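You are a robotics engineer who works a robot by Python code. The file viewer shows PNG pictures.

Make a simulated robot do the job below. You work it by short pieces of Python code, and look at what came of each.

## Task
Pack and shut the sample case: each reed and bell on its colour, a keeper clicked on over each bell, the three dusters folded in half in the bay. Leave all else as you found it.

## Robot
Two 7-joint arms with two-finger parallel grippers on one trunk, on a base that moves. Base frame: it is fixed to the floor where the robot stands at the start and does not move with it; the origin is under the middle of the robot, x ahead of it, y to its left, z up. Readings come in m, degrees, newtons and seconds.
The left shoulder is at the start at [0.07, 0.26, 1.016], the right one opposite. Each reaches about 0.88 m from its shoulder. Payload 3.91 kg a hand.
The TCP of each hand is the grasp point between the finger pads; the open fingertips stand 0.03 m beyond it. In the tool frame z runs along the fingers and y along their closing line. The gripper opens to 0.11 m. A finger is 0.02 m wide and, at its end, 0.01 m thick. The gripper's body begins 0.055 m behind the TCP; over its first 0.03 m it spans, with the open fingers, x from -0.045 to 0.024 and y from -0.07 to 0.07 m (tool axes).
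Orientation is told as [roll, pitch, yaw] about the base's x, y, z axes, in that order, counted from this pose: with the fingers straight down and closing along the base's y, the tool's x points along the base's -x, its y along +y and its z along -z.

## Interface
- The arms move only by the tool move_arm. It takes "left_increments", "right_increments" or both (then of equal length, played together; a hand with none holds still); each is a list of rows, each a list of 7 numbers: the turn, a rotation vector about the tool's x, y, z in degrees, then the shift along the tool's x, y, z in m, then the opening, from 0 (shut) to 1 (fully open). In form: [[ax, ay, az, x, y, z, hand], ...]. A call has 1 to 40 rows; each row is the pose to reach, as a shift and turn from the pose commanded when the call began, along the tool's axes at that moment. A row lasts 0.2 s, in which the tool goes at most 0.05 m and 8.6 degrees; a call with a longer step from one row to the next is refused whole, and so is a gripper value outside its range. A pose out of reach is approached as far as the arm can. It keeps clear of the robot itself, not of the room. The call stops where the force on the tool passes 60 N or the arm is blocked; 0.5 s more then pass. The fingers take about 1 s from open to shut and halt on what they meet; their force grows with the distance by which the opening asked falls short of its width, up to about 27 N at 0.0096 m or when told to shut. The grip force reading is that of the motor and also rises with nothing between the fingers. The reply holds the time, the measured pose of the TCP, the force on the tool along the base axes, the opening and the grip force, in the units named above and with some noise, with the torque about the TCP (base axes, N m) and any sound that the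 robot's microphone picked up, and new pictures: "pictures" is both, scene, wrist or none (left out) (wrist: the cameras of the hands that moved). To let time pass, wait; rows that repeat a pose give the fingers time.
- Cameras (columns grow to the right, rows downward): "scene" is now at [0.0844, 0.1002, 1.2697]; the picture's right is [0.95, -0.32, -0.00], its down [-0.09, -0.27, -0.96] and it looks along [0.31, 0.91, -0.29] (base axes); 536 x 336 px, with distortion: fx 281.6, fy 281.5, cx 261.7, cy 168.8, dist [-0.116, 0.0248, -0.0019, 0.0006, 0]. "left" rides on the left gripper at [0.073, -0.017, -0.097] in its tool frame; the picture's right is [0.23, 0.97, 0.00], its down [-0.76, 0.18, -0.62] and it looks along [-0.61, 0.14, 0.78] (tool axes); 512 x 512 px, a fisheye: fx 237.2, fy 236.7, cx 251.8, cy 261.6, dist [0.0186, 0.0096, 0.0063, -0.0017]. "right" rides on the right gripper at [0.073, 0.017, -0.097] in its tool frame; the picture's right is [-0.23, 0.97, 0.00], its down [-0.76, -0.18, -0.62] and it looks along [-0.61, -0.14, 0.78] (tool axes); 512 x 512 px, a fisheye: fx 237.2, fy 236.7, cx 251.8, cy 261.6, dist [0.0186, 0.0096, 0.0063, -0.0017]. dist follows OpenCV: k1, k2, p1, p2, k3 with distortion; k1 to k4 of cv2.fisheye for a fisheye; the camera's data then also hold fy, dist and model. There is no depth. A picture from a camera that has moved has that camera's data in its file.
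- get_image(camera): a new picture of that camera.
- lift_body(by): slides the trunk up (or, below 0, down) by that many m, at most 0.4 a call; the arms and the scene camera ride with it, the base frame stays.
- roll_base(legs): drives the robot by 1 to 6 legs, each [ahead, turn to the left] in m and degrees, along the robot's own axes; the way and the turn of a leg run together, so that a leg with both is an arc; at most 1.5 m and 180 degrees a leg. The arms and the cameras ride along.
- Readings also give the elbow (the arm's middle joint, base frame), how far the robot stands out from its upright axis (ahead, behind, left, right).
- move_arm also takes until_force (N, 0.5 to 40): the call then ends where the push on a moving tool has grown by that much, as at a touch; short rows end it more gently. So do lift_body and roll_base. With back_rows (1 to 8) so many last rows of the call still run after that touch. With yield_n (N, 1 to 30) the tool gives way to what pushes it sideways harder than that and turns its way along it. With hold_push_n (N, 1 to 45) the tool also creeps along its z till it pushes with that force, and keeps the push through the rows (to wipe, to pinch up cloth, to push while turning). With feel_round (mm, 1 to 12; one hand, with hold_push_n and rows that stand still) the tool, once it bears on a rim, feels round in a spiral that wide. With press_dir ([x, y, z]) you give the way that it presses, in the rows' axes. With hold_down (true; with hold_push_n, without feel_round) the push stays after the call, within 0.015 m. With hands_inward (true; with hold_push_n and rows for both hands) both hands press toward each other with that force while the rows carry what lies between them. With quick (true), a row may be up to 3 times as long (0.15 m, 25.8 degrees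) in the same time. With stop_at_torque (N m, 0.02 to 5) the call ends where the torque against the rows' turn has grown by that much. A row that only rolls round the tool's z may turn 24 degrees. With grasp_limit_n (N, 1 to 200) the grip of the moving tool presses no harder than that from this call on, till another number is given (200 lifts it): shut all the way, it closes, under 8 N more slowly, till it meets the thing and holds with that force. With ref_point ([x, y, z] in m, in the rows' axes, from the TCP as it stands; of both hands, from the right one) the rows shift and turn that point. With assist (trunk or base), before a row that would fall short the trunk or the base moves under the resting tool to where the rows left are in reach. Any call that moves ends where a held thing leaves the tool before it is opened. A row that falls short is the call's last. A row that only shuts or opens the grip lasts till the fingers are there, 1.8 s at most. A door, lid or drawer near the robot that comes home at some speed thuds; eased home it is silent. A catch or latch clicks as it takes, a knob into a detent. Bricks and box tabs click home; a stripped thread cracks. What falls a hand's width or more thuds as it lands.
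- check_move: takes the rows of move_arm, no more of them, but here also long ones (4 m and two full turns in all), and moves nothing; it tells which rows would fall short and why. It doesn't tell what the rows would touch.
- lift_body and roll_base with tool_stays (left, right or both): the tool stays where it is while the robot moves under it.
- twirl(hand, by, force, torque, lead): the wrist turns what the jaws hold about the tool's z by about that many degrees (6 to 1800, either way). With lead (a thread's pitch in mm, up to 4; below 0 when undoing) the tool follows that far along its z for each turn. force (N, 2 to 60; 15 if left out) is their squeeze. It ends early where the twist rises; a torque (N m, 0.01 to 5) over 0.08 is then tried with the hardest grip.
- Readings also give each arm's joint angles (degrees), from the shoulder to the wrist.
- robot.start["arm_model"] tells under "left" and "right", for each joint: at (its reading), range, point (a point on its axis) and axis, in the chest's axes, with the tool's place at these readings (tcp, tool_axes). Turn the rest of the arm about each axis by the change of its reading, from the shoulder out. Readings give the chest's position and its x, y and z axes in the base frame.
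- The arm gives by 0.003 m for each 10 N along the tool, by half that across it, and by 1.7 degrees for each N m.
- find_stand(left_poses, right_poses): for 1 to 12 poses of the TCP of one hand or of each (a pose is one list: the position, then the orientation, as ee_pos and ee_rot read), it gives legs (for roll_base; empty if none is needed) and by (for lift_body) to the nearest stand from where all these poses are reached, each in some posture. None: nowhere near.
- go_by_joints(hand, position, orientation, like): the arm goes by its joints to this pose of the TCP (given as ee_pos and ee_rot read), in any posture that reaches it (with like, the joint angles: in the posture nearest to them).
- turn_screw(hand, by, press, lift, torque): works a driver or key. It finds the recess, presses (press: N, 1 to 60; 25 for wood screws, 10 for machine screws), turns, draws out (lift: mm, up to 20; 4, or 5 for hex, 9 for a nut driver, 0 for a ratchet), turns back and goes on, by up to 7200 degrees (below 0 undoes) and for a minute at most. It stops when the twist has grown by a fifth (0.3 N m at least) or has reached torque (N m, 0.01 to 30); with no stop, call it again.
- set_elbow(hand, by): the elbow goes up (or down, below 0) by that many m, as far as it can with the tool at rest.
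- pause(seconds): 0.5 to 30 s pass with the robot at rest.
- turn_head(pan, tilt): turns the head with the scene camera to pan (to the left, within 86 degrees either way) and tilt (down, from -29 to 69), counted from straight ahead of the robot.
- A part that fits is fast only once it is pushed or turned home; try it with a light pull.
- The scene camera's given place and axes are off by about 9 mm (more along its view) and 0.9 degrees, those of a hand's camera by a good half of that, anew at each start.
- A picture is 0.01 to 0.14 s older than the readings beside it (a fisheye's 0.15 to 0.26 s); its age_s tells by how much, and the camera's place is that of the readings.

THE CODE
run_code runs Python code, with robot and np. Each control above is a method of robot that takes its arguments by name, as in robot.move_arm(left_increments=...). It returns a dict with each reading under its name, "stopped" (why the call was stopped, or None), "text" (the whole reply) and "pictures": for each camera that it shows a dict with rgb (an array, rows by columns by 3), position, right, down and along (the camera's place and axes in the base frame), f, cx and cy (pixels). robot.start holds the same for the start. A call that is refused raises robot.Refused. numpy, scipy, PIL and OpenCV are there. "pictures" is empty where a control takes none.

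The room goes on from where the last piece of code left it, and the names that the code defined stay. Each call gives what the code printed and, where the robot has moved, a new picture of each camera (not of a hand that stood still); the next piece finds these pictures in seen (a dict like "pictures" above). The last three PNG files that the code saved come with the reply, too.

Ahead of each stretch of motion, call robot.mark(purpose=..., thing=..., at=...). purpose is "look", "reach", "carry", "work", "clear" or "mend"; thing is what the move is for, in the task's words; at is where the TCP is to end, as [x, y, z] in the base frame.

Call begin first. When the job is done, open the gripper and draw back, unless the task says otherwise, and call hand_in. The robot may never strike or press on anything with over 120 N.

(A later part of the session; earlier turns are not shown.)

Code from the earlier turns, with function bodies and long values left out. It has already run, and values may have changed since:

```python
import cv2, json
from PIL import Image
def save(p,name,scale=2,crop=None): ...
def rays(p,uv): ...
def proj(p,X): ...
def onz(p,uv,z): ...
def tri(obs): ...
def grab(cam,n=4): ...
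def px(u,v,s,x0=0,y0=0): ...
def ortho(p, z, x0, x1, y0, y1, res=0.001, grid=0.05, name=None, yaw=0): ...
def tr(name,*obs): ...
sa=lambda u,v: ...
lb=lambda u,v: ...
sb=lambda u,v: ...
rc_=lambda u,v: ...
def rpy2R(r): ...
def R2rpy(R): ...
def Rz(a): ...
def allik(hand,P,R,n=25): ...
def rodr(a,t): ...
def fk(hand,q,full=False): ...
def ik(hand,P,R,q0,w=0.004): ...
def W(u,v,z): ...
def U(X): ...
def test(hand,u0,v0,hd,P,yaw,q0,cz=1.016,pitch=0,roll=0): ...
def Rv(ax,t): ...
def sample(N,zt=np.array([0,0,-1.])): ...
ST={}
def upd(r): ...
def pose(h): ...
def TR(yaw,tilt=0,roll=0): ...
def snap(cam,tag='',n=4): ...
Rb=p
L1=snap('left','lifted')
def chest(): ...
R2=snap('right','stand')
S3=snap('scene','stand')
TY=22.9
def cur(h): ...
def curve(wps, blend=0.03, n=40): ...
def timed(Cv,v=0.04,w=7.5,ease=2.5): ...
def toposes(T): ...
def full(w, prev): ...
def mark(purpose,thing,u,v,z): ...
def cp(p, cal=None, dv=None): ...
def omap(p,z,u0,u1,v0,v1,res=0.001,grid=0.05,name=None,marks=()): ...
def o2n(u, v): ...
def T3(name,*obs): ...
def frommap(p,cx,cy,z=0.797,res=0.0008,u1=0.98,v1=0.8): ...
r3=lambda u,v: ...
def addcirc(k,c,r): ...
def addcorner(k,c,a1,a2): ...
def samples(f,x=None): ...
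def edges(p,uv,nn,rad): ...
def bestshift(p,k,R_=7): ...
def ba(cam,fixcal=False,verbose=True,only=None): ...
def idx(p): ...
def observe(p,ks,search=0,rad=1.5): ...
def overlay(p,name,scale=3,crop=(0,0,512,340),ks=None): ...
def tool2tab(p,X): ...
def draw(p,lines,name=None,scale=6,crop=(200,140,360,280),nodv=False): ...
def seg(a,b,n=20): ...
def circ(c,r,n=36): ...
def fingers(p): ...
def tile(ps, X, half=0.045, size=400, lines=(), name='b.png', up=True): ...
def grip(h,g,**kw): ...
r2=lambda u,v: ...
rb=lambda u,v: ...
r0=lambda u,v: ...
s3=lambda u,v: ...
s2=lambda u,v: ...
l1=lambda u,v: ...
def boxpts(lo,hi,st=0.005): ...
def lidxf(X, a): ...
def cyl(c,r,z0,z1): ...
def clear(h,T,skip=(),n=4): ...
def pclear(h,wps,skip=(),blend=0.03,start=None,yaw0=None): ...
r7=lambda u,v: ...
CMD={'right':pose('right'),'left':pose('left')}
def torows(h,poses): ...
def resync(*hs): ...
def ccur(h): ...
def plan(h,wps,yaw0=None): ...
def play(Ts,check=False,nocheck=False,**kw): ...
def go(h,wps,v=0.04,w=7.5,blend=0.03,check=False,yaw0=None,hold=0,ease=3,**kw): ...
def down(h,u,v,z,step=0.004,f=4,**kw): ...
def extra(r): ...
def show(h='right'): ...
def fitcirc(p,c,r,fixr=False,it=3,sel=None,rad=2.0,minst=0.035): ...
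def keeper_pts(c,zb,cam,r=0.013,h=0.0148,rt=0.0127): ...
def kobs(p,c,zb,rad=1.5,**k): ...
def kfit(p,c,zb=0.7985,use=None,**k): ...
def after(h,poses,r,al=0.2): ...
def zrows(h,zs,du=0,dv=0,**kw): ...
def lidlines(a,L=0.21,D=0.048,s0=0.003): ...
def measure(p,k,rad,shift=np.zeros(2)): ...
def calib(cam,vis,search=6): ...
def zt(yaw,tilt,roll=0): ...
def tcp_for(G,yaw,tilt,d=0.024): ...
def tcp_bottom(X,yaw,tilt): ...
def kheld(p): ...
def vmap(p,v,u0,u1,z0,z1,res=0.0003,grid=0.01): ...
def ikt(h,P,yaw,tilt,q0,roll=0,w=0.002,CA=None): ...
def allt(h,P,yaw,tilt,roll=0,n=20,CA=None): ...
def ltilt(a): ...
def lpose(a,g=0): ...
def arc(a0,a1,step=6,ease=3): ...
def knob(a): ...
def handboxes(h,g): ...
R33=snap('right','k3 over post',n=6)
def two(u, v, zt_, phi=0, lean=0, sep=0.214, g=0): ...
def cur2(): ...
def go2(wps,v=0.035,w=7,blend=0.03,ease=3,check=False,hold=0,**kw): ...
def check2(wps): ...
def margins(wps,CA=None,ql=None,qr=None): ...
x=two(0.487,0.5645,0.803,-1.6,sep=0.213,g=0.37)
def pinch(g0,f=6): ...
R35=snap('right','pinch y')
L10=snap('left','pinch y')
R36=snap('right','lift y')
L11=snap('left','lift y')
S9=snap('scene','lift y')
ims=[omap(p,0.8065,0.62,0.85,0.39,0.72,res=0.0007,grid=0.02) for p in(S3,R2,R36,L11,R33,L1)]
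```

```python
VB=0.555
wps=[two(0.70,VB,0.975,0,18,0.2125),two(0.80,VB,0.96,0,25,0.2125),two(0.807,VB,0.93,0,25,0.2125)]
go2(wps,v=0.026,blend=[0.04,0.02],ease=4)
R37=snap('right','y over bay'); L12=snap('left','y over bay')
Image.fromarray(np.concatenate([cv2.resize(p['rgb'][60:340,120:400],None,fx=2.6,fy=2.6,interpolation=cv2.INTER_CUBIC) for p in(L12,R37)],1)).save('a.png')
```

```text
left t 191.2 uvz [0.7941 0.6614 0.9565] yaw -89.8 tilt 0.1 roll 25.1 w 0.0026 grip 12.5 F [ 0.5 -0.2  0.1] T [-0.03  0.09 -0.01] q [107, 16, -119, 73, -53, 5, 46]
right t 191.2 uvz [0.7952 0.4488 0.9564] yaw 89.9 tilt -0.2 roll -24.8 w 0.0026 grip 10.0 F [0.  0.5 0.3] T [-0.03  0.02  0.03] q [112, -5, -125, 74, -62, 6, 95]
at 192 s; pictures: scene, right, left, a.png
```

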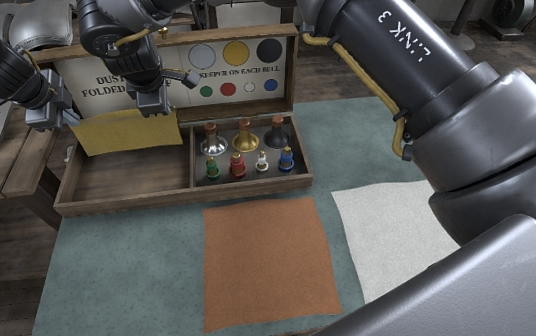

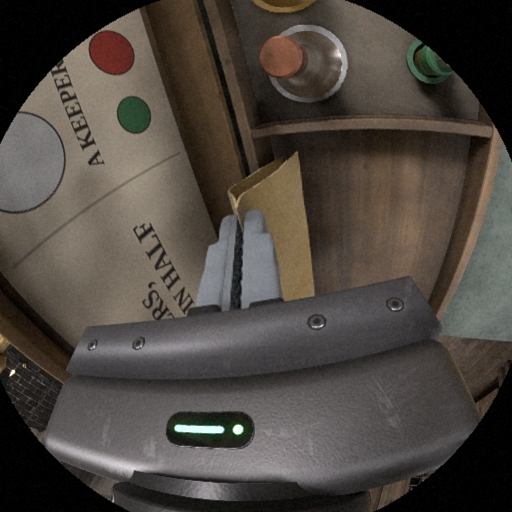

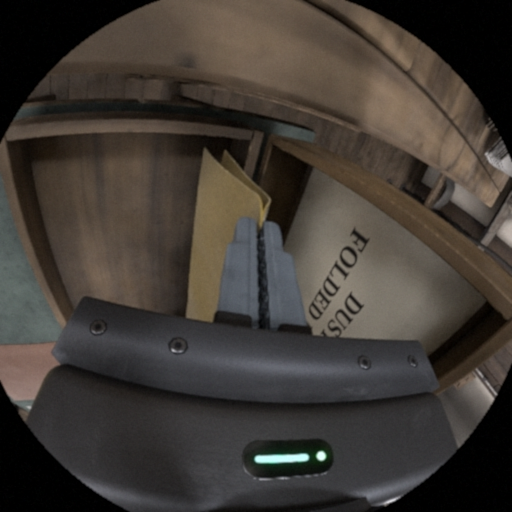

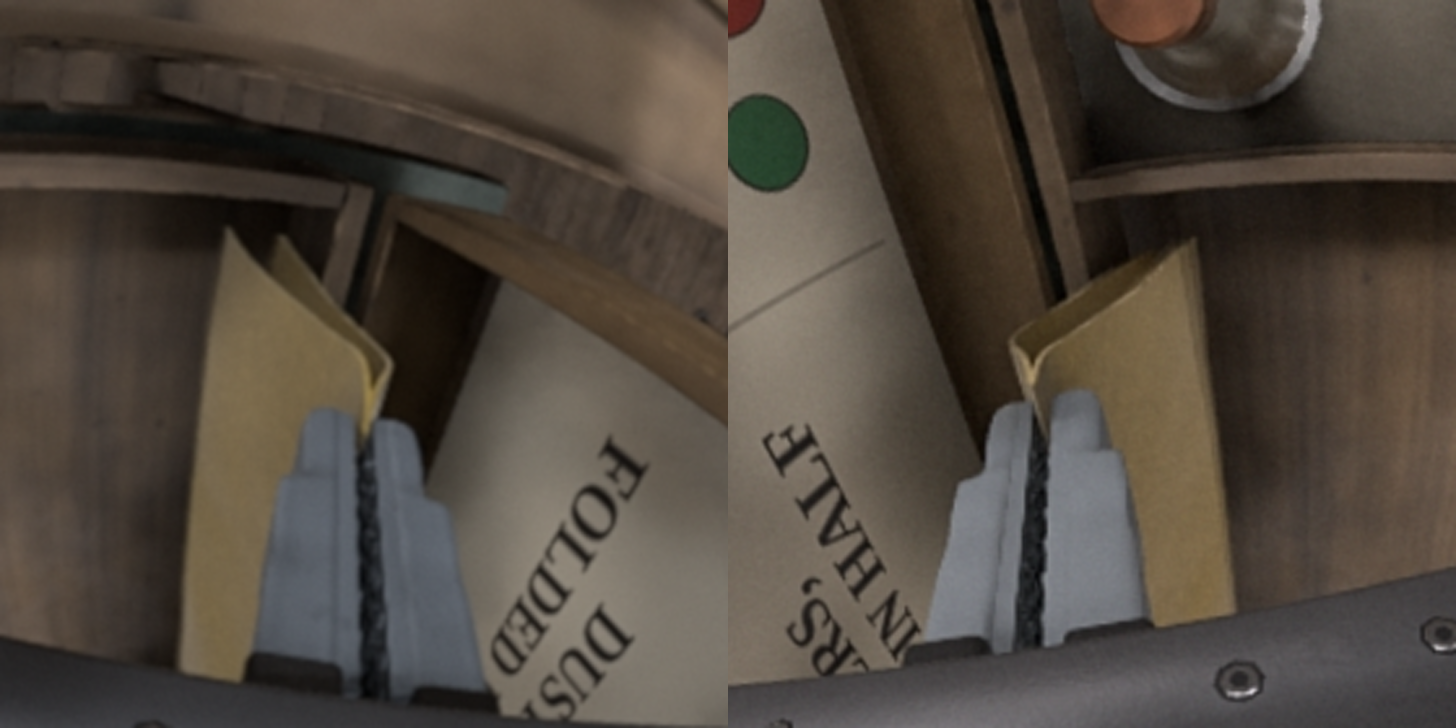

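```python
def laypath(zf,sep,u1=0.694,lean=25):
    return [two(0.802,VB,zf+0.108,0,25,sep),two(0.772,VB,zf+0.088,0,25,sep),two(0.735,VB,zf+0.054,0,lean,sep),two(u1,VB,zf+0.015,0,lean,sep)]
wps=laypath(0.806,0.2125)
xo=two(0.694,VB,0.821,0,25,0.2125,g=0.2)
print(clear('left',[xo[:7]]),clear('right',[xo[7:]]))
mark('work','yellow duster',0.681,0.449,0.848)
go2(wps,v=0.016,blend=[0.012,0.02,0.02],ease=2.5)
R38=snap('right','y laid'); L13=snap('left','y laid')
Image.fromarray(np.concatenate([cv2.resize(p['rgb'][60:340,c0:c0+360],None,fx=2.1,fy=2.1,interpolation=cv2.INTER_CUBIC) for p,c0 in((L13,152),(R38,0))],1)).save('a.png')
```

```text
[(0.0092, 'walls', 'F2', [0.681, 0.661, 0.848]), (0.126, 'lid', 'body', [0.681, 0.661, 0.848]), (0.245, 'green', 'body', [0.681, 0.661, 0.848]), (0.2562, 'ds', 'body', [0.681, 0.661, 0.848])] [(0.0092, 'walls', 'F1', [0.681, 0.449, 0.848]), (0.0495, 'green', 'cam', [0.681, 0.449, 0.848]), (0.0595, 'red', 'cam', [0.681, 0.449, 0.848]), (0.0844, 'ds', 'body', [0.681, 0.449, 0.848])]
left t 195.2 uvz [0.6807 0.6618 0.848 ] yaw -89.8 tilt 0.1 roll 25.1 w 0.0026 grip 12.4 F [ 0.8 -0.5  0.1] T [-0.02  0.11 -0.02] q [100, 27, -123, 101, -47, -17, 56]
right t 195.2 uvz [0.6819 0.4486 0.8481] yaw 90.0 tilt -0.1 roll -24.8 w 0.0026 grip 9.5 F [0.  0.6 0.2] T [0.01 0.01 0.05] q [101, -8, -122, 92, -67, -12, 116]
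at 195 s; pictures: scene, right, left, a.png
```

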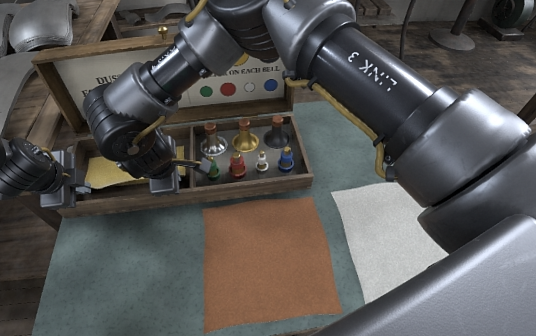

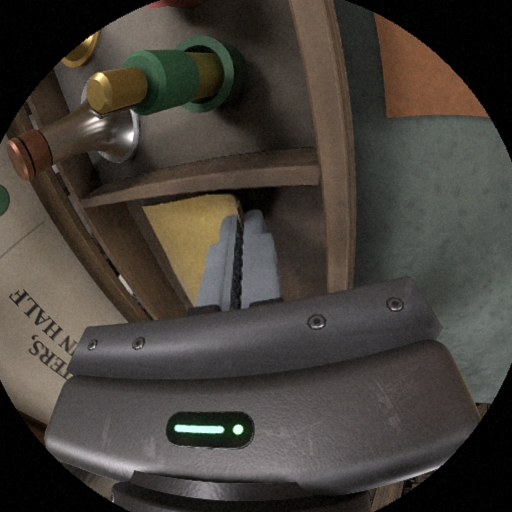

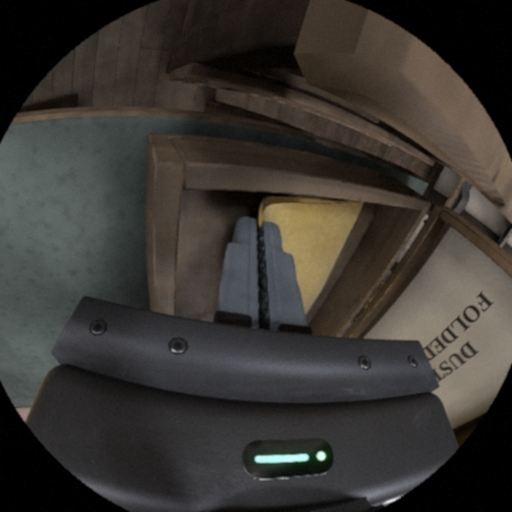

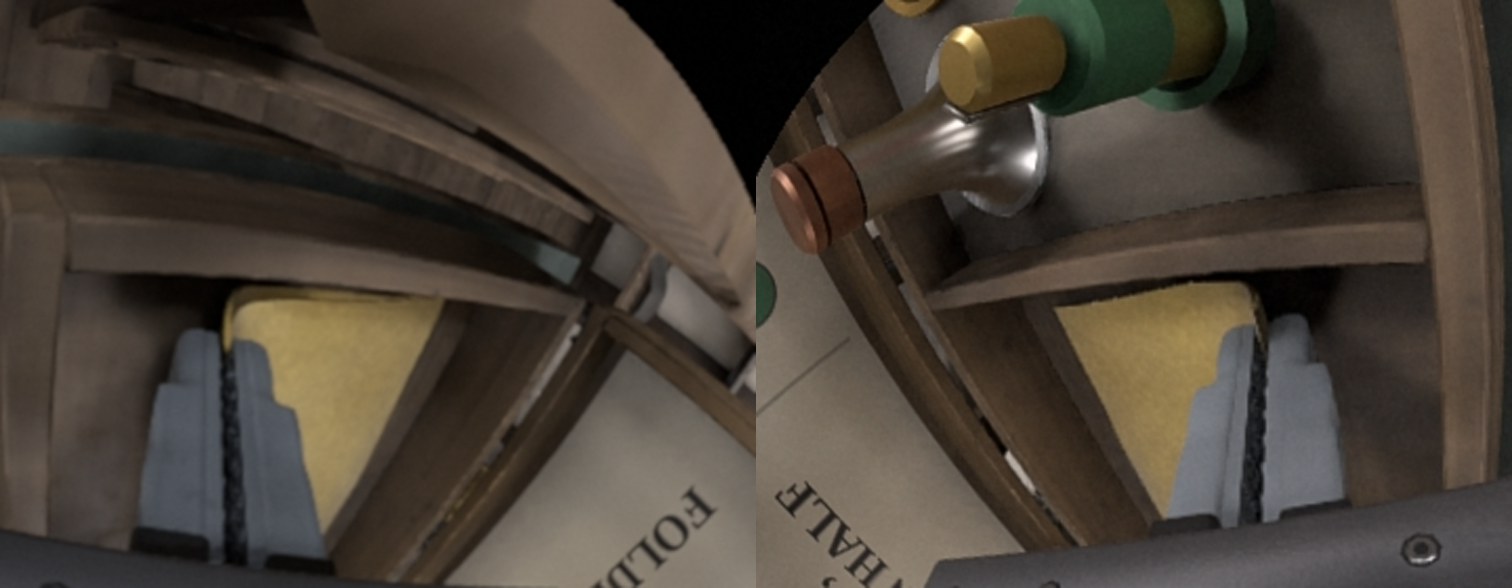

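```python
def release2(u,zt_,sep,lean=25,g=0.2):
    rows=[[0,0,0,0,0,0,g]]
    r=upd(robot.move_arm(left_increments=rows,right_increments=rows)); extra(r); ST['left_cmdg']=ST['right_cmdg']=g
    s_,c_=np.sin(np.radians(lean)),np.cos(np.radians(lean))
    return go2([two(u-0.035*s_,VB,zt_+0.035*c_,0,lean,sep,g),two(u-0.045,VB,zt_+0.075,0,lean-5,sep,g+0.1)],v=0.02,blend=0.02,ease=2)
mark('clear','yellow duster',0.64,0.449,0.925)
release2(0.694,0.821,0.2125)
R39=snap('right','y released'); L14=snap('left','y released')
Image.fromarray(np.concatenate([omap(p,0.812,0.62,0.85,0.39,0.72,res=0.00045,grid=0.02) for p in(L14,R39)],1)).save('a.png')
Image.fromarray(np.concatenate([omap(S3,0.8003,0.33,0.64,0.12,0.42,res=0.0006,grid=0.02),omap(Rb,0.8003,0.33,0.64,0.12,0.42,res=0.0006,grid=0.02),omap(Rb,0.8003,0.33,0.64,-0.17,0.13,res=0.0006,grid=0.02)],1)).save('b.png')
C,A=chest()
oseq=[two(0.483,0.275,0.80,-1.6),two(0.49,0.29,0.88,-1.6),two(0.51,0.33,0.96,-1,3),two(0.56,0.52,0.98,0,10),two(0.70,VB,0.98,0,18),two(0.807,VB,0.935,0,25),two(0.694,VB,0.826,0,25)]
for dz in(0.08,0.12,0.16):
    print(dz); margins(oseq,CA=(C+[0,0,dz],A))
```

```text
left t 197.7 uvz [0.6387 0.6616 0.9244] yaw -90.2 tilt -0.3 roll 20.1 w 0.0328 grip 0.1 F [ 0.5 -0.  -0.1] T [ 0.01  0.07 -0.01] q [110, 30, -119, 110, -57, -8, 63]
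right t 197.7 uvz [0.6394 0.4479 0.9236] yaw 90.0 tilt 0.1 roll -20.1 w 0.0328 grip 0.1 F [-0.   0.2  0.2] T [-0.03  0.01  0.01] q [110, -6, -114, 102, -72, -3, 121]
0.08
[0.486 0.382 0.83 ] L [  85.  -11. -117.  105.  -66.  -11.   98.] 0.0 12 R [  84.   28. -130.  140.  -64.  -35.  123.] 0.0 4
[0.493 0.397 0.91 ] L [  99.   -9. -114.  114.  -63.   -2.  103.] 0.0 14 R [ 109.   14. -147.  144.  -40.  -23.  125.] 0.016 0
[0.51  0.437 0.99 ] L [ 112.   -2. -112.  121.  -60.    4.  104.] 0.0 21 R [ 129.    5. -147.  144.  -30.   -8.  130.] 0.019 0
[0.555 0.627 1.01 ] L [ 113.   28. -118.  124.  -63.   -1.   77.] 0.0 20 R [ 116.   -4. -114.  118.  -63.    5.  134.] 0.0 19
[0.691 0.662 1.009] L [ 106.   25. -114.   95.  -62.   -2.   54.] 0.0 22 R [ 111.   -4. -119.   92.  -66.    3.  110.] 0.0 18
[0.794 0.662 0.962] L [  92.   18. -102.   68.  -59.   -8.   34.] 0.0 25 R [  98.   -3. -116.   69.  -68.   -8.   89.] 0.0 16
[0.681 0.662 0.853] L [ 76.  31. -97.  92. -56. -29.  38.] 0.0 28 R [  87.   -6. -118.   84.  -70.  -24.  108.] 0.0 14
0.12
[0.486 0.382 0.83 ] L [  78.  -10. -117.   99.  -67.  -16.   92.] 0.0 13 R [  75.   31. -126.  133.  -65.  -38.  115.] 0.0 11
[0.493 0.397 0.91 ] L [  92.   -9. -116.  110.  -64.   -7.  100.] 0.0 14 R [  93.   23. -131.  144.  -62.  -29.  129.] 0.0 0
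[0.51  0.437 0.99 ] L [ 105.   -3. -114.  119.  -62.   -1.  103.] 0.0 20 R [ 120.    5. -147.  144.  -33.  -17.  131.] 0.01 0
[0.555 0.627 1.01 ] L [ 107.   28. -118.  122.  -63.   -7.   76.] 0.0 21 R [ 110.   -5. -116.  116.  -64.   -1.  134.] 0.0 18
[0.691 0.662 1.009] L [ 100.   26. -112.   94.  -61.   -6.   52.] 0.0 23 R [ 105.   -4. -119.   90.  -66.   -2.  109.] 0.0 18
[0.794 0.662 0.962] L [ 86.  18. -98.  64. -58. -13.  29.] 0.0 26 R [  92.   -3. -113.   66.  -68.  -14.   85.] 0.0 16
[0.681 0.662 0.853] L [ 68.  30. -91.  87. -54. -33.  30.] 0.0 30 R [  80.   -5. -114.   78.  -70.  -30.  101.] 0.0 14
0.16
[0.486 0.382 0.83 ] L [  71.   -9. -117.   93.  -67.  -20.   85.] 0.0 14 R [  67.   34. -120.  126.  -64.  -41.  105.] 0.0 18
[0.493 0.397 0.91 ] L [  85.   -9. -117.  105.  -65.  -11.   96.] 0.0 14 R [  84.   26. -128.  138.  -64.  -33.  123.] 0.0 6
[0.51  0.437 0.99 ] L [  99.   -3. -116.  116.  -63.   -6.  100.] 0.0 20 R [ 102.   16. -129.  144.  -61.  -22.  136.] 0.0 0
[0.555 0.627 1.01 ] L [ 101.   27. -118.  119.  -63.  -12.   73.] 0.0 21 R [ 104.   -6. -118.  114.  -65.   -6.  132.] 0.0 17
[0.691 0.662 1.009] L [  94.   26. -110.   91.  -60.  -11.   49.] 0.0 24 R [ 100.   -4. -118.   88.  -67.   -7.  107.] 0.0 17
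[0.794 0.662 0.962] L [ 79.  17. -92.  60. -57. -17.  23.] 0.0 27 R [  85.   -2. -107.   61.  -68.  -21.   79.] 0.0 16
[0.681 0.662 0.853] L [ 59.  29. -82.  81. -51. -36.  18.] 0.0 33 R [  70.   -3. -105.   71.  -70.  -40.   90.] 0.0 14
at 198 s; pictures: scene, right, left, a.png, b.png
```

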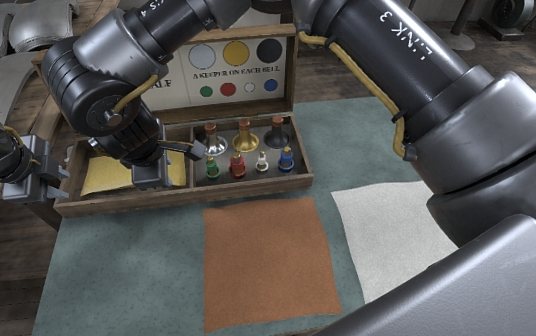

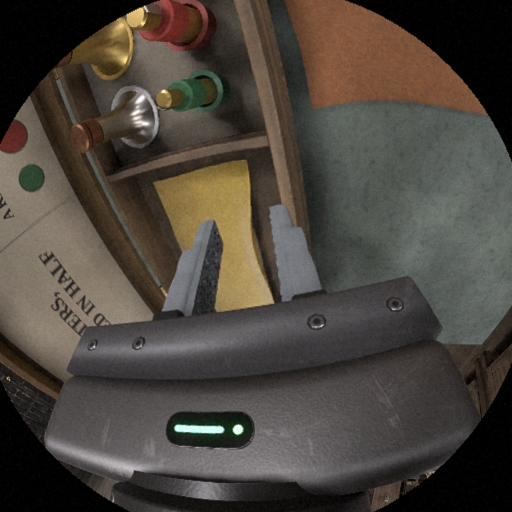

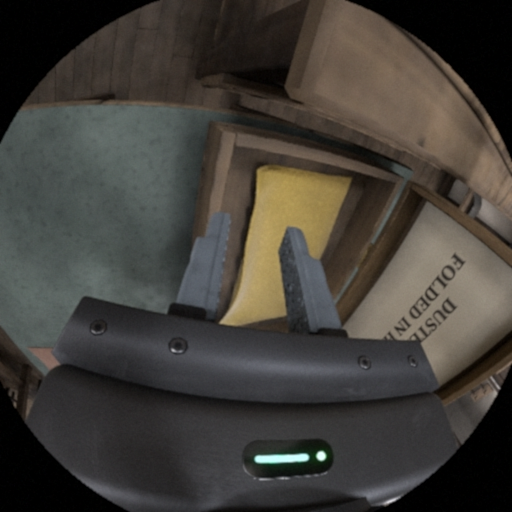

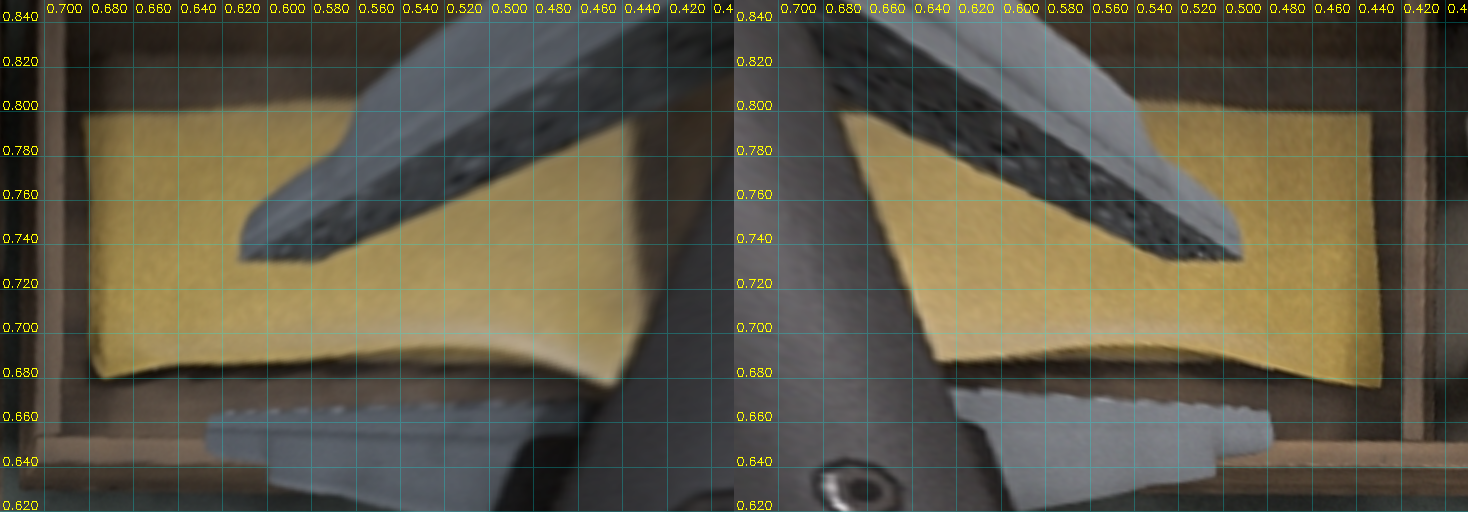

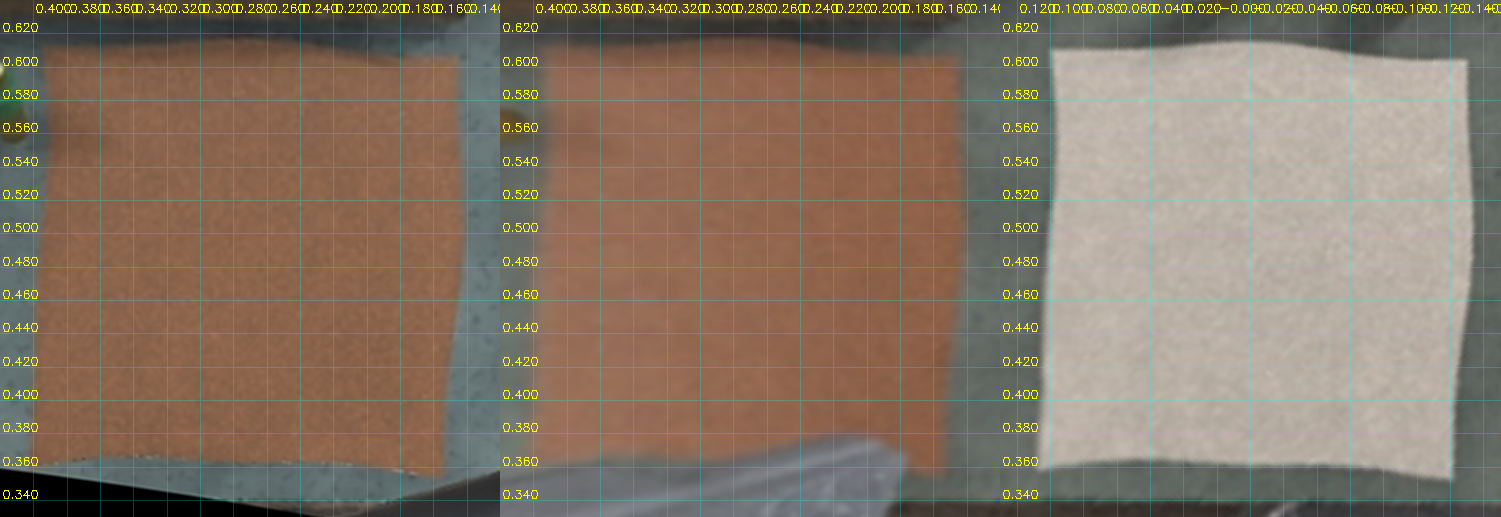

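```python
oseq=[two(0.4845,0.27,0.80,-1.6),two(0.505,0.29,0.86,-1.6),two(0.525,0.335,0.92,-1.5),two(0.54,0.43,0.975,-1,3),two(0.57,0.53,0.98,0,10),two(0.70,VB,0.98,0,18),two(0.807,VB,0.935,0,25),two(0.694,VB,0.826,0,25)]
for dz in(0.13,):
    print(dz); margins(oseq,CA=(C+[0,0,dz],A))
wseq=[two(0.483,-0.025,0.80,-1.6),two(0.485,-0.02,0.90,-1.6),two(0.49,0.0,0.975,-1.6)]
for hd in(-20,-28,-36):
    print(hd); margins(wseq,CA=(C+[0,0,0.13],Rz(TY+hd)))
print('lid')
q=[114,-11,-113,60,-52,-7,-29]
for a in(96,60,30,0):
    x=lpose(a); q,e,m,_=ikt('left',x[:3],x[3],x[4],q,CA=(C+[0,0,0.13],A)); print(a,q.round(0),round(e,4),round(m))
```

```text
0.13
[0.487 0.377 0.83 ] L [  76.  -11. -117.   97.  -67.  -16.   90.] 0.0 12 R [  73.   33. -124.  132.  -65.  -39.  111.] 0.0 12
[0.508 0.397 0.89 ] L [  87.   -9. -117.  104.  -65.   -9.   94.] 0.0 14 R [  86.   28. -127.  137.  -64.  -30.  121.] 0.0 7
[0.528 0.442 0.95 ] L [  97.   -2. -116.  110.  -62.   -2.   93.] 0.0 21 R [  98.   21. -125.  138.  -62.  -17.  127.] 0.0 6
[0.54  0.537 1.005] L [ 106.   12. -118.  119.  -61.   -0.   87.] 0.0 23 R [ 108.    8. -118.  130.  -61.   -4.  134.] 0.0 14
[0.565 0.637 1.01 ] L [ 105.   29. -118.  119.  -63.   -7.   72.] 0.0 21 R [ 108.   -6. -116.  112.  -64.   -1.  131.] 0.0 17
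[0.691 0.662 1.009] L [  99.   26. -111.   93.  -61.   -7.   52.] 0.0 23 R [ 104.   -4. -119.   90.  -66.   -3.  109.] 0.0 18
[0.794 0.662 0.962] L [ 84.  18. -97.  64. -58. -14.  28.] 0.0 26 R [  90.   -3. -112.   65.  -68.  -15.   84.] 0.0 16
[0.681 0.662 0.853] L [ 66.  30. -89.  86. -54. -34.  27.] 0.0 30 R [  77.   -4. -112.   77.  -70.  -32.   99.] 0.0 14
-20
[0.486 0.082 0.83 ] L [  73.  -19. -111.   71.  -70.  -10.  109.] 0.0 4 R [  76.   41. -110.   98.  -62.  -14.   37.] 0.0 22
[0.488 0.087 0.93 ] L [  91.  -18. -112.   87.  -67.    2.  124.] 0.0 5 R [  94.   42. -118.  110.  -65.   -6.   48.] 0.0 19
[0.493 0.107 1.005] L [ 104.  -15. -111.   98.  -64.   10.  131.] 0.0 8 R [ 107.   39. -122.  117.  -66.    3.   56.] 0.0 18
-28
[0.486 0.082 0.83 ] L [  76.  -11. -113.   81.  -68.  -11.  119.] 0.0 12 R [  78.   30. -112.   90.  -62.  -10.   33.] 0.0 22
[0.488 0.087 0.93 ] L [  92.  -10. -114.   96.  -66.   -0.  132.] 0.0 13 R [  94.   30. -119.  102.  -63.   -2.   44.] 0.0 21
[0.493 0.107 1.005] L [ 104.   -7. -112.  106.  -63.    7.  139.] 0.0 16 R [ 106.   28. -121.  108.  -64.    6.   52.] 0.0 20
-36
[0.486 0.082 0.83 ] L [  77.   -2. -115.   91.  -66.  -13.  127.] 0.0 18 R [  79.   18. -113.   80.  -62.   -6.   28.] 0.0 22
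[0.488 0.087 0.93 ] L [  93.   -2. -115.  105.  -64.   -3.  140.] 0.0 20 R [  94.   18. -118.   92.  -63.    3.   39.] 0.0 21
[0.493 0.107 1.005] L [ 105.    1. -114.  115.  -62.    4.  146.] 0.0 22 R [ 105.   16. -120.   99.  -63.   10.   47.] 0.0 21
lid
96 [ 78.  -6. -68.  58. -54. -51. -72.] 0.0 17
60 [ 102.   -3. -110.  100.  -65.  -39.   -4.] 0.0 19
30 [ 100.   -9. -120.  113.  -69.  -43.   17.] 0.0 14
0 [  80.   -4. -118.  106.  -70.  -53.    6.] 0.0 14
at 198 s; pictures: none, as the robot has not moved
```

```python
mark('reach','orange duster',0.481,0.163,0.833)
r=upd(robot.lift_body(by=0.13)); extra(r); show('left'); show('right'); resync('left','right')
wps=[two(0.535,0.42,0.94,-1,5,0.213,0.37),two(0.492,0.28,0.86,-1.6,0,0.213,0.37),two(0.484,0.2695,0.803,-1.6,0,0.213,0.37)]
go2(wps,v=0.035,blend=[0.05,0.025])
R40=snap('right','on orange'); L15=snap('left','on orange')
Image.fromarray(np.concatenate([omap(p,0.8003,0.33,0.64,0.12,0.42,res=0.0005,grid=0.02,marks=[cur('left')[:2],cur('right')[:2]]) for p in(L15,R40)],1)).save('a.png')
```

```text
left t 199.9 uvz [0.639  0.6617 1.0529] yaw -90.2 tilt -0.2 roll 20.1 w 0.0328 grip 0.1 F [ 0.5 -0.   0. ] T [0.01 0.07 0.  ] q [111, 29, -121, 111, -56, -8, 63]
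right t 199.9 uvz [0.6399 0.4488 1.0526] yaw 90.0 tilt 0.1 roll -20.1 w 0.0328 grip 0.0 F [-0.3 -0.1 -0.2] T [ 0.01 -0.05  0.03] q [110, -6, -114, 102, -71, -3, 121]
left t 203.4 uvz [0.4865 0.3756 0.8343] yaw -91.6 tilt 0.1 roll 0.0 w 0.0396 grip 0.1 F [ 0.2 -0.1  0.1] T [0.02 0.04 0.01] q [79, -12, -120, 98, -64, -14, 92]
right t 203.4 uvz [0.4802 0.162  0.8345] yaw 88.7 tilt -0.2 roll -0.2 w 0.0418 grip 0.0 F [ 0.1 -0.5  0.2] T [0.08 0.   0.  ] q [74, 32, -126, 133, -64, -39, 113]
at 203 s; pictures: scene, right, left, a.png
```

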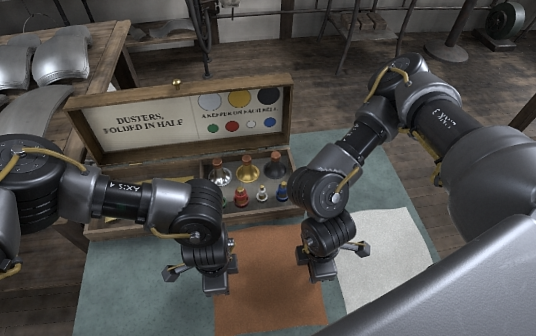

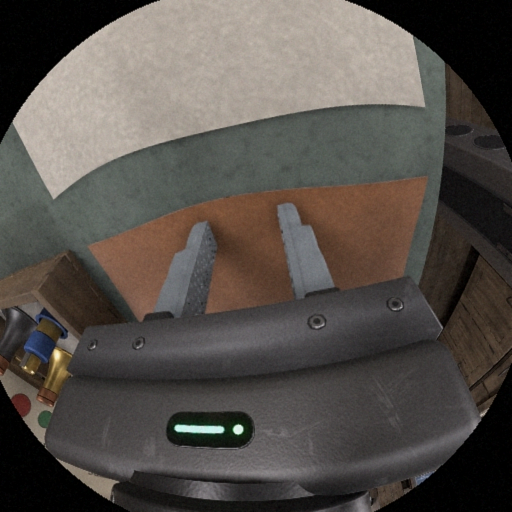

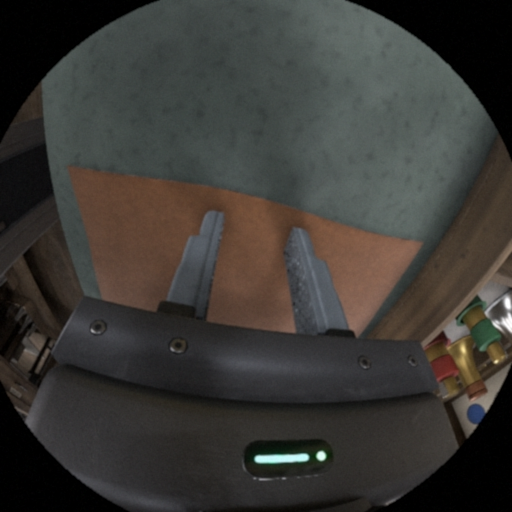

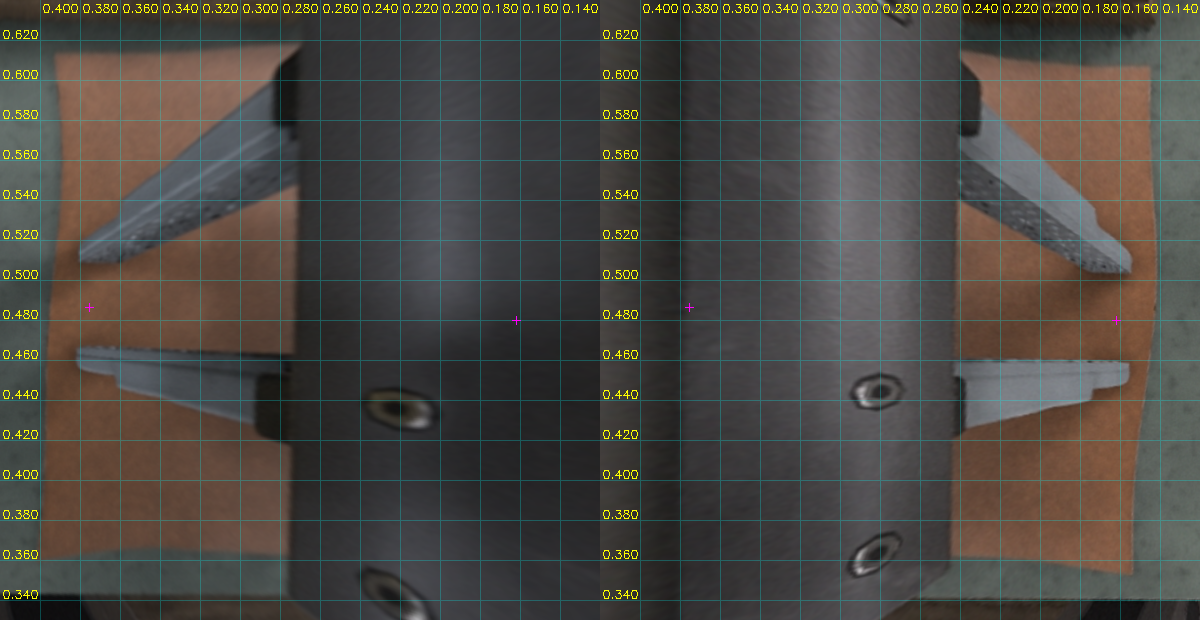

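```python
def pinch(g0,f=6):
    rows=[[0,0,0,0,0,0,g0]]*5+[[0,0,0,0,0,0,0.18],[0,0,0,0,0,0,0],[0,0,0,0,0,0,0]]
    r=upd(robot.move_arm(left_increments=rows,right_increments=rows,hold_push_n=f)); extra(r); show('left'); show('right')
    ST['left_cmdg']=ST['right_cmdg']=0
    for h in('left','right'):
        P,R=pose(h); F=np.array(ST[h+'_contact_force']); CMD[h]=(P-np.array([0,0,0.0003*F[2]]),CMD[h][1])
    return r
mark('work','orange duster',0.481,0.163,0.831)
r=pinch(0.37)
R41=snap('right','pinch o'); L16=snap('left','pinch o')
Image.fromarray(np.concatenate([cv2.resize(p['rgb'][80:340,120:400],None,fx=2.6,fy=2.6,interpolation=cv2.INTER_CUBIC) for p in(L16,R41)],1)).save('a.png')
Image.fromarray(np.concatenate([cv2.resize(p['rgb'][130:340,c0:c0+180],None,fx=4,fy=4,interpolation=cv2.INTER_CUBIC) for p,c0 in((L14,200),(R39,130))],1)).save('b.png')
```

```text
left t 210.6 uvz [0.4871 0.3746 0.8318] yaw -91.5 tilt 0.3 roll 0.2 w 0.0026 grip 12.8 F [ 2.4 -1.8  4.9] T [-0.05 -0.03  0.  ] q [78, -12, -120, 97, -64, -15, 92]
right t 210.6 uvz [0.4798 0.1621 0.8315] yaw 88.3 tilt -0.2 roll 0.0 w 0.0026 grip 11.3 F [-2.7  0.5  5.6] T [ 0.06  0.05 -0.01] q [74, 32, -126, 132, -64, -39, 112]
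at 211 s; pictures: scene, right, left, a.png, b.png
```

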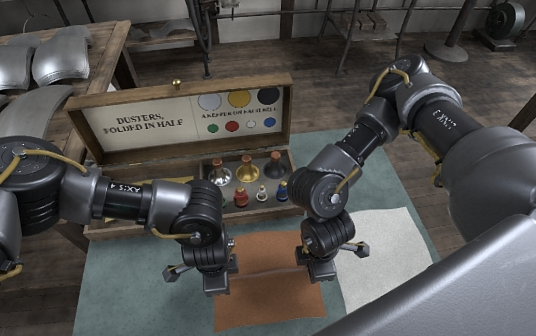

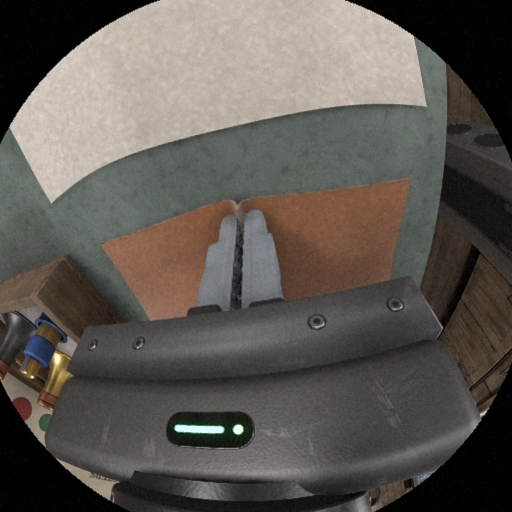

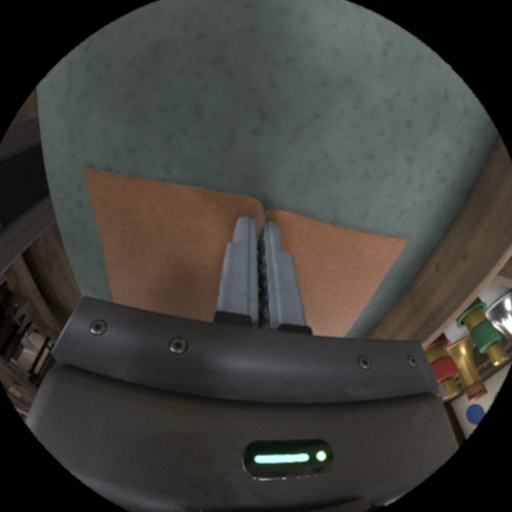

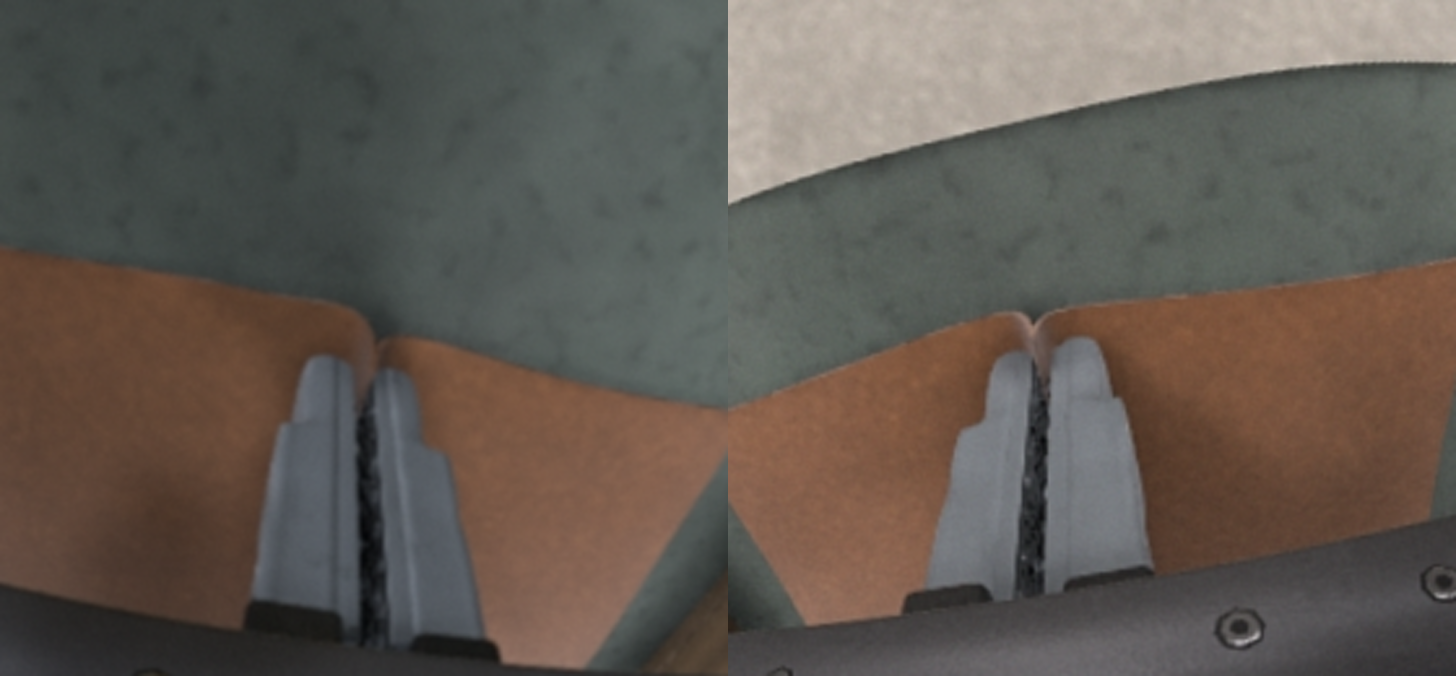

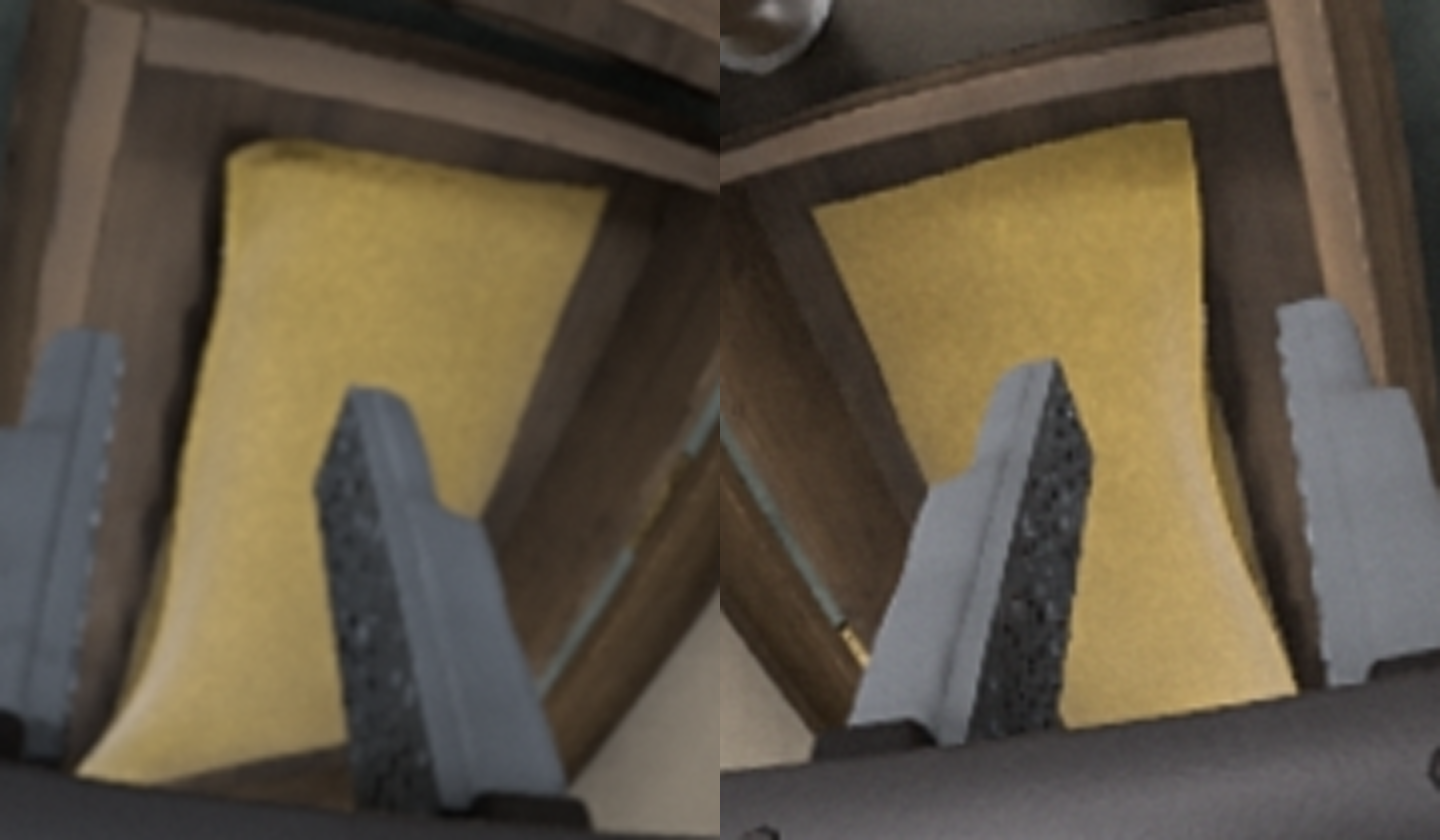

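```python
sp=0.2125
wps=[two(0.50,0.282,0.865,-1.6,0,sp),two(0.522,0.33,0.93,-1.5,0,sp),two(0.54,0.45,0.98,-1,3,sp),two(0.60,VB,0.982,0,12,sp),two(0.72,VB,0.978,0,20,sp),two(0.798,VB,0.965,0,25,sp),two(0.806,VB,0.937,0,25,sp)]
mark('carry','orange duster',0.68,0.449,0.857)
go2(wps,v=0.026,blend=[0.03,0.04,0.05,0.05,0.04,0.02],ease=4)
R42=snap('right','o over bay'); L17=snap('left','o over bay')
Image.fromarray(np.concatenate([cv2.resize(p['rgb'][60:340,120:400],None,fx=2.6,fy=2.6,interpolation=cv2.INTER_CUBIC) for p in(L17,R42)],1)).save('a.png')
```

```text
left t 216.7 uvz [0.7922 0.663  0.962 ] yaw -89.9 tilt -0.2 roll 25.0 w 0.0026 grip 12.9 F [ 0.2 -0.8  0. ] T [-0.03  0.05 -0.01] q [92, 16, -116, 67, -48, -5, 39]
right t 216.7 uvz [0.7944 0.4491 0.9626] yaw 90.1 tilt 0.1 roll -24.9 w 0.0026 grip 11.4 F [ 0.3  0.9 -0.1] T [0.02 0.06 0.06] q [95, -5, -122, 67, -61, -8, 90]
at 217 s; pictures: scene, right, left, a.png
```

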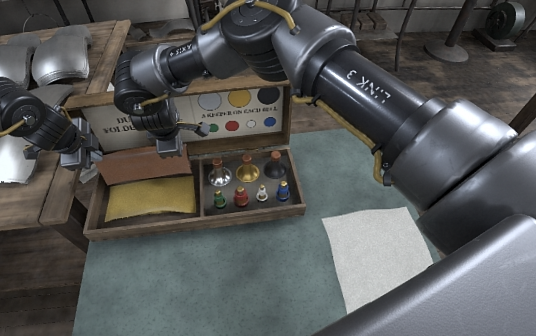

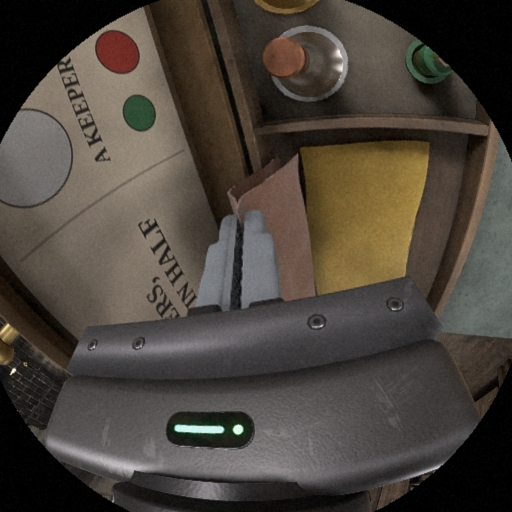

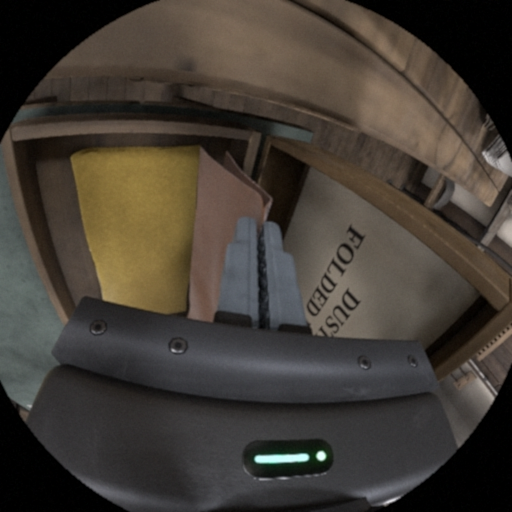

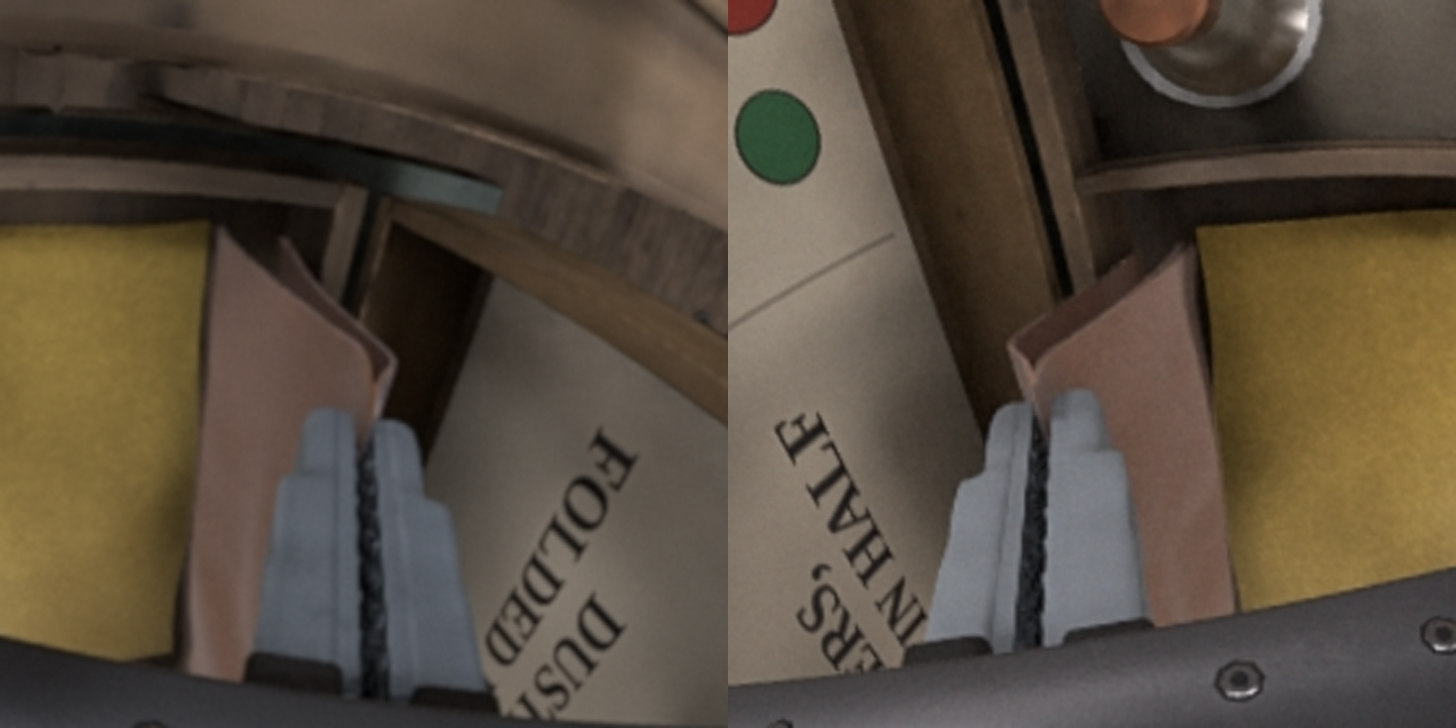

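```python
wps=[two(0.795,VB,0.923,0,25,sp),two(0.766,VB,0.900,0,25,sp),two(0.729,VB,0.866,0,25,sp),two(0.688,VB,0.831,0,25,sp)]
mark('work','orange duster',0.675,0.449,0.858)
go2(wps,v=0.016,blend=[0.012,0.02,0.02],ease=2.5)
R43=snap('right','o laid'); L18=snap('left','o laid')
Image.fromarray(np.concatenate([cv2.resize(p['rgb'][120:340,c0:c0+240],None,fx=3,fy=3,interpolation=cv2.INTER_CUBIC) for p,c0 in((L18,180),(R43,90))],1)).save('a.png')
```

```text
left t 220.5 uvz [0.6743 0.6619 0.8569] yaw -89.9 tilt 0.3 roll 24.9 w 0.0026 grip 12.6 F [ 0.6 -0.5  0.2] T [-0.01  0.09 -0.01] q [82, 26, -119, 90, -40, -25, 43]
right t 220.5 uvz [0.6762 0.4485 0.8575] yaw 90.0 tilt 0.1 roll -25.0 w 0.0026 grip 11.4 F [-0.1  0.5  0.1] T [0.   0.01 0.04] q [84, -8, -123, 80, -64, -25, 106]
at 221 s; pictures: scene, right, left, a.png
```

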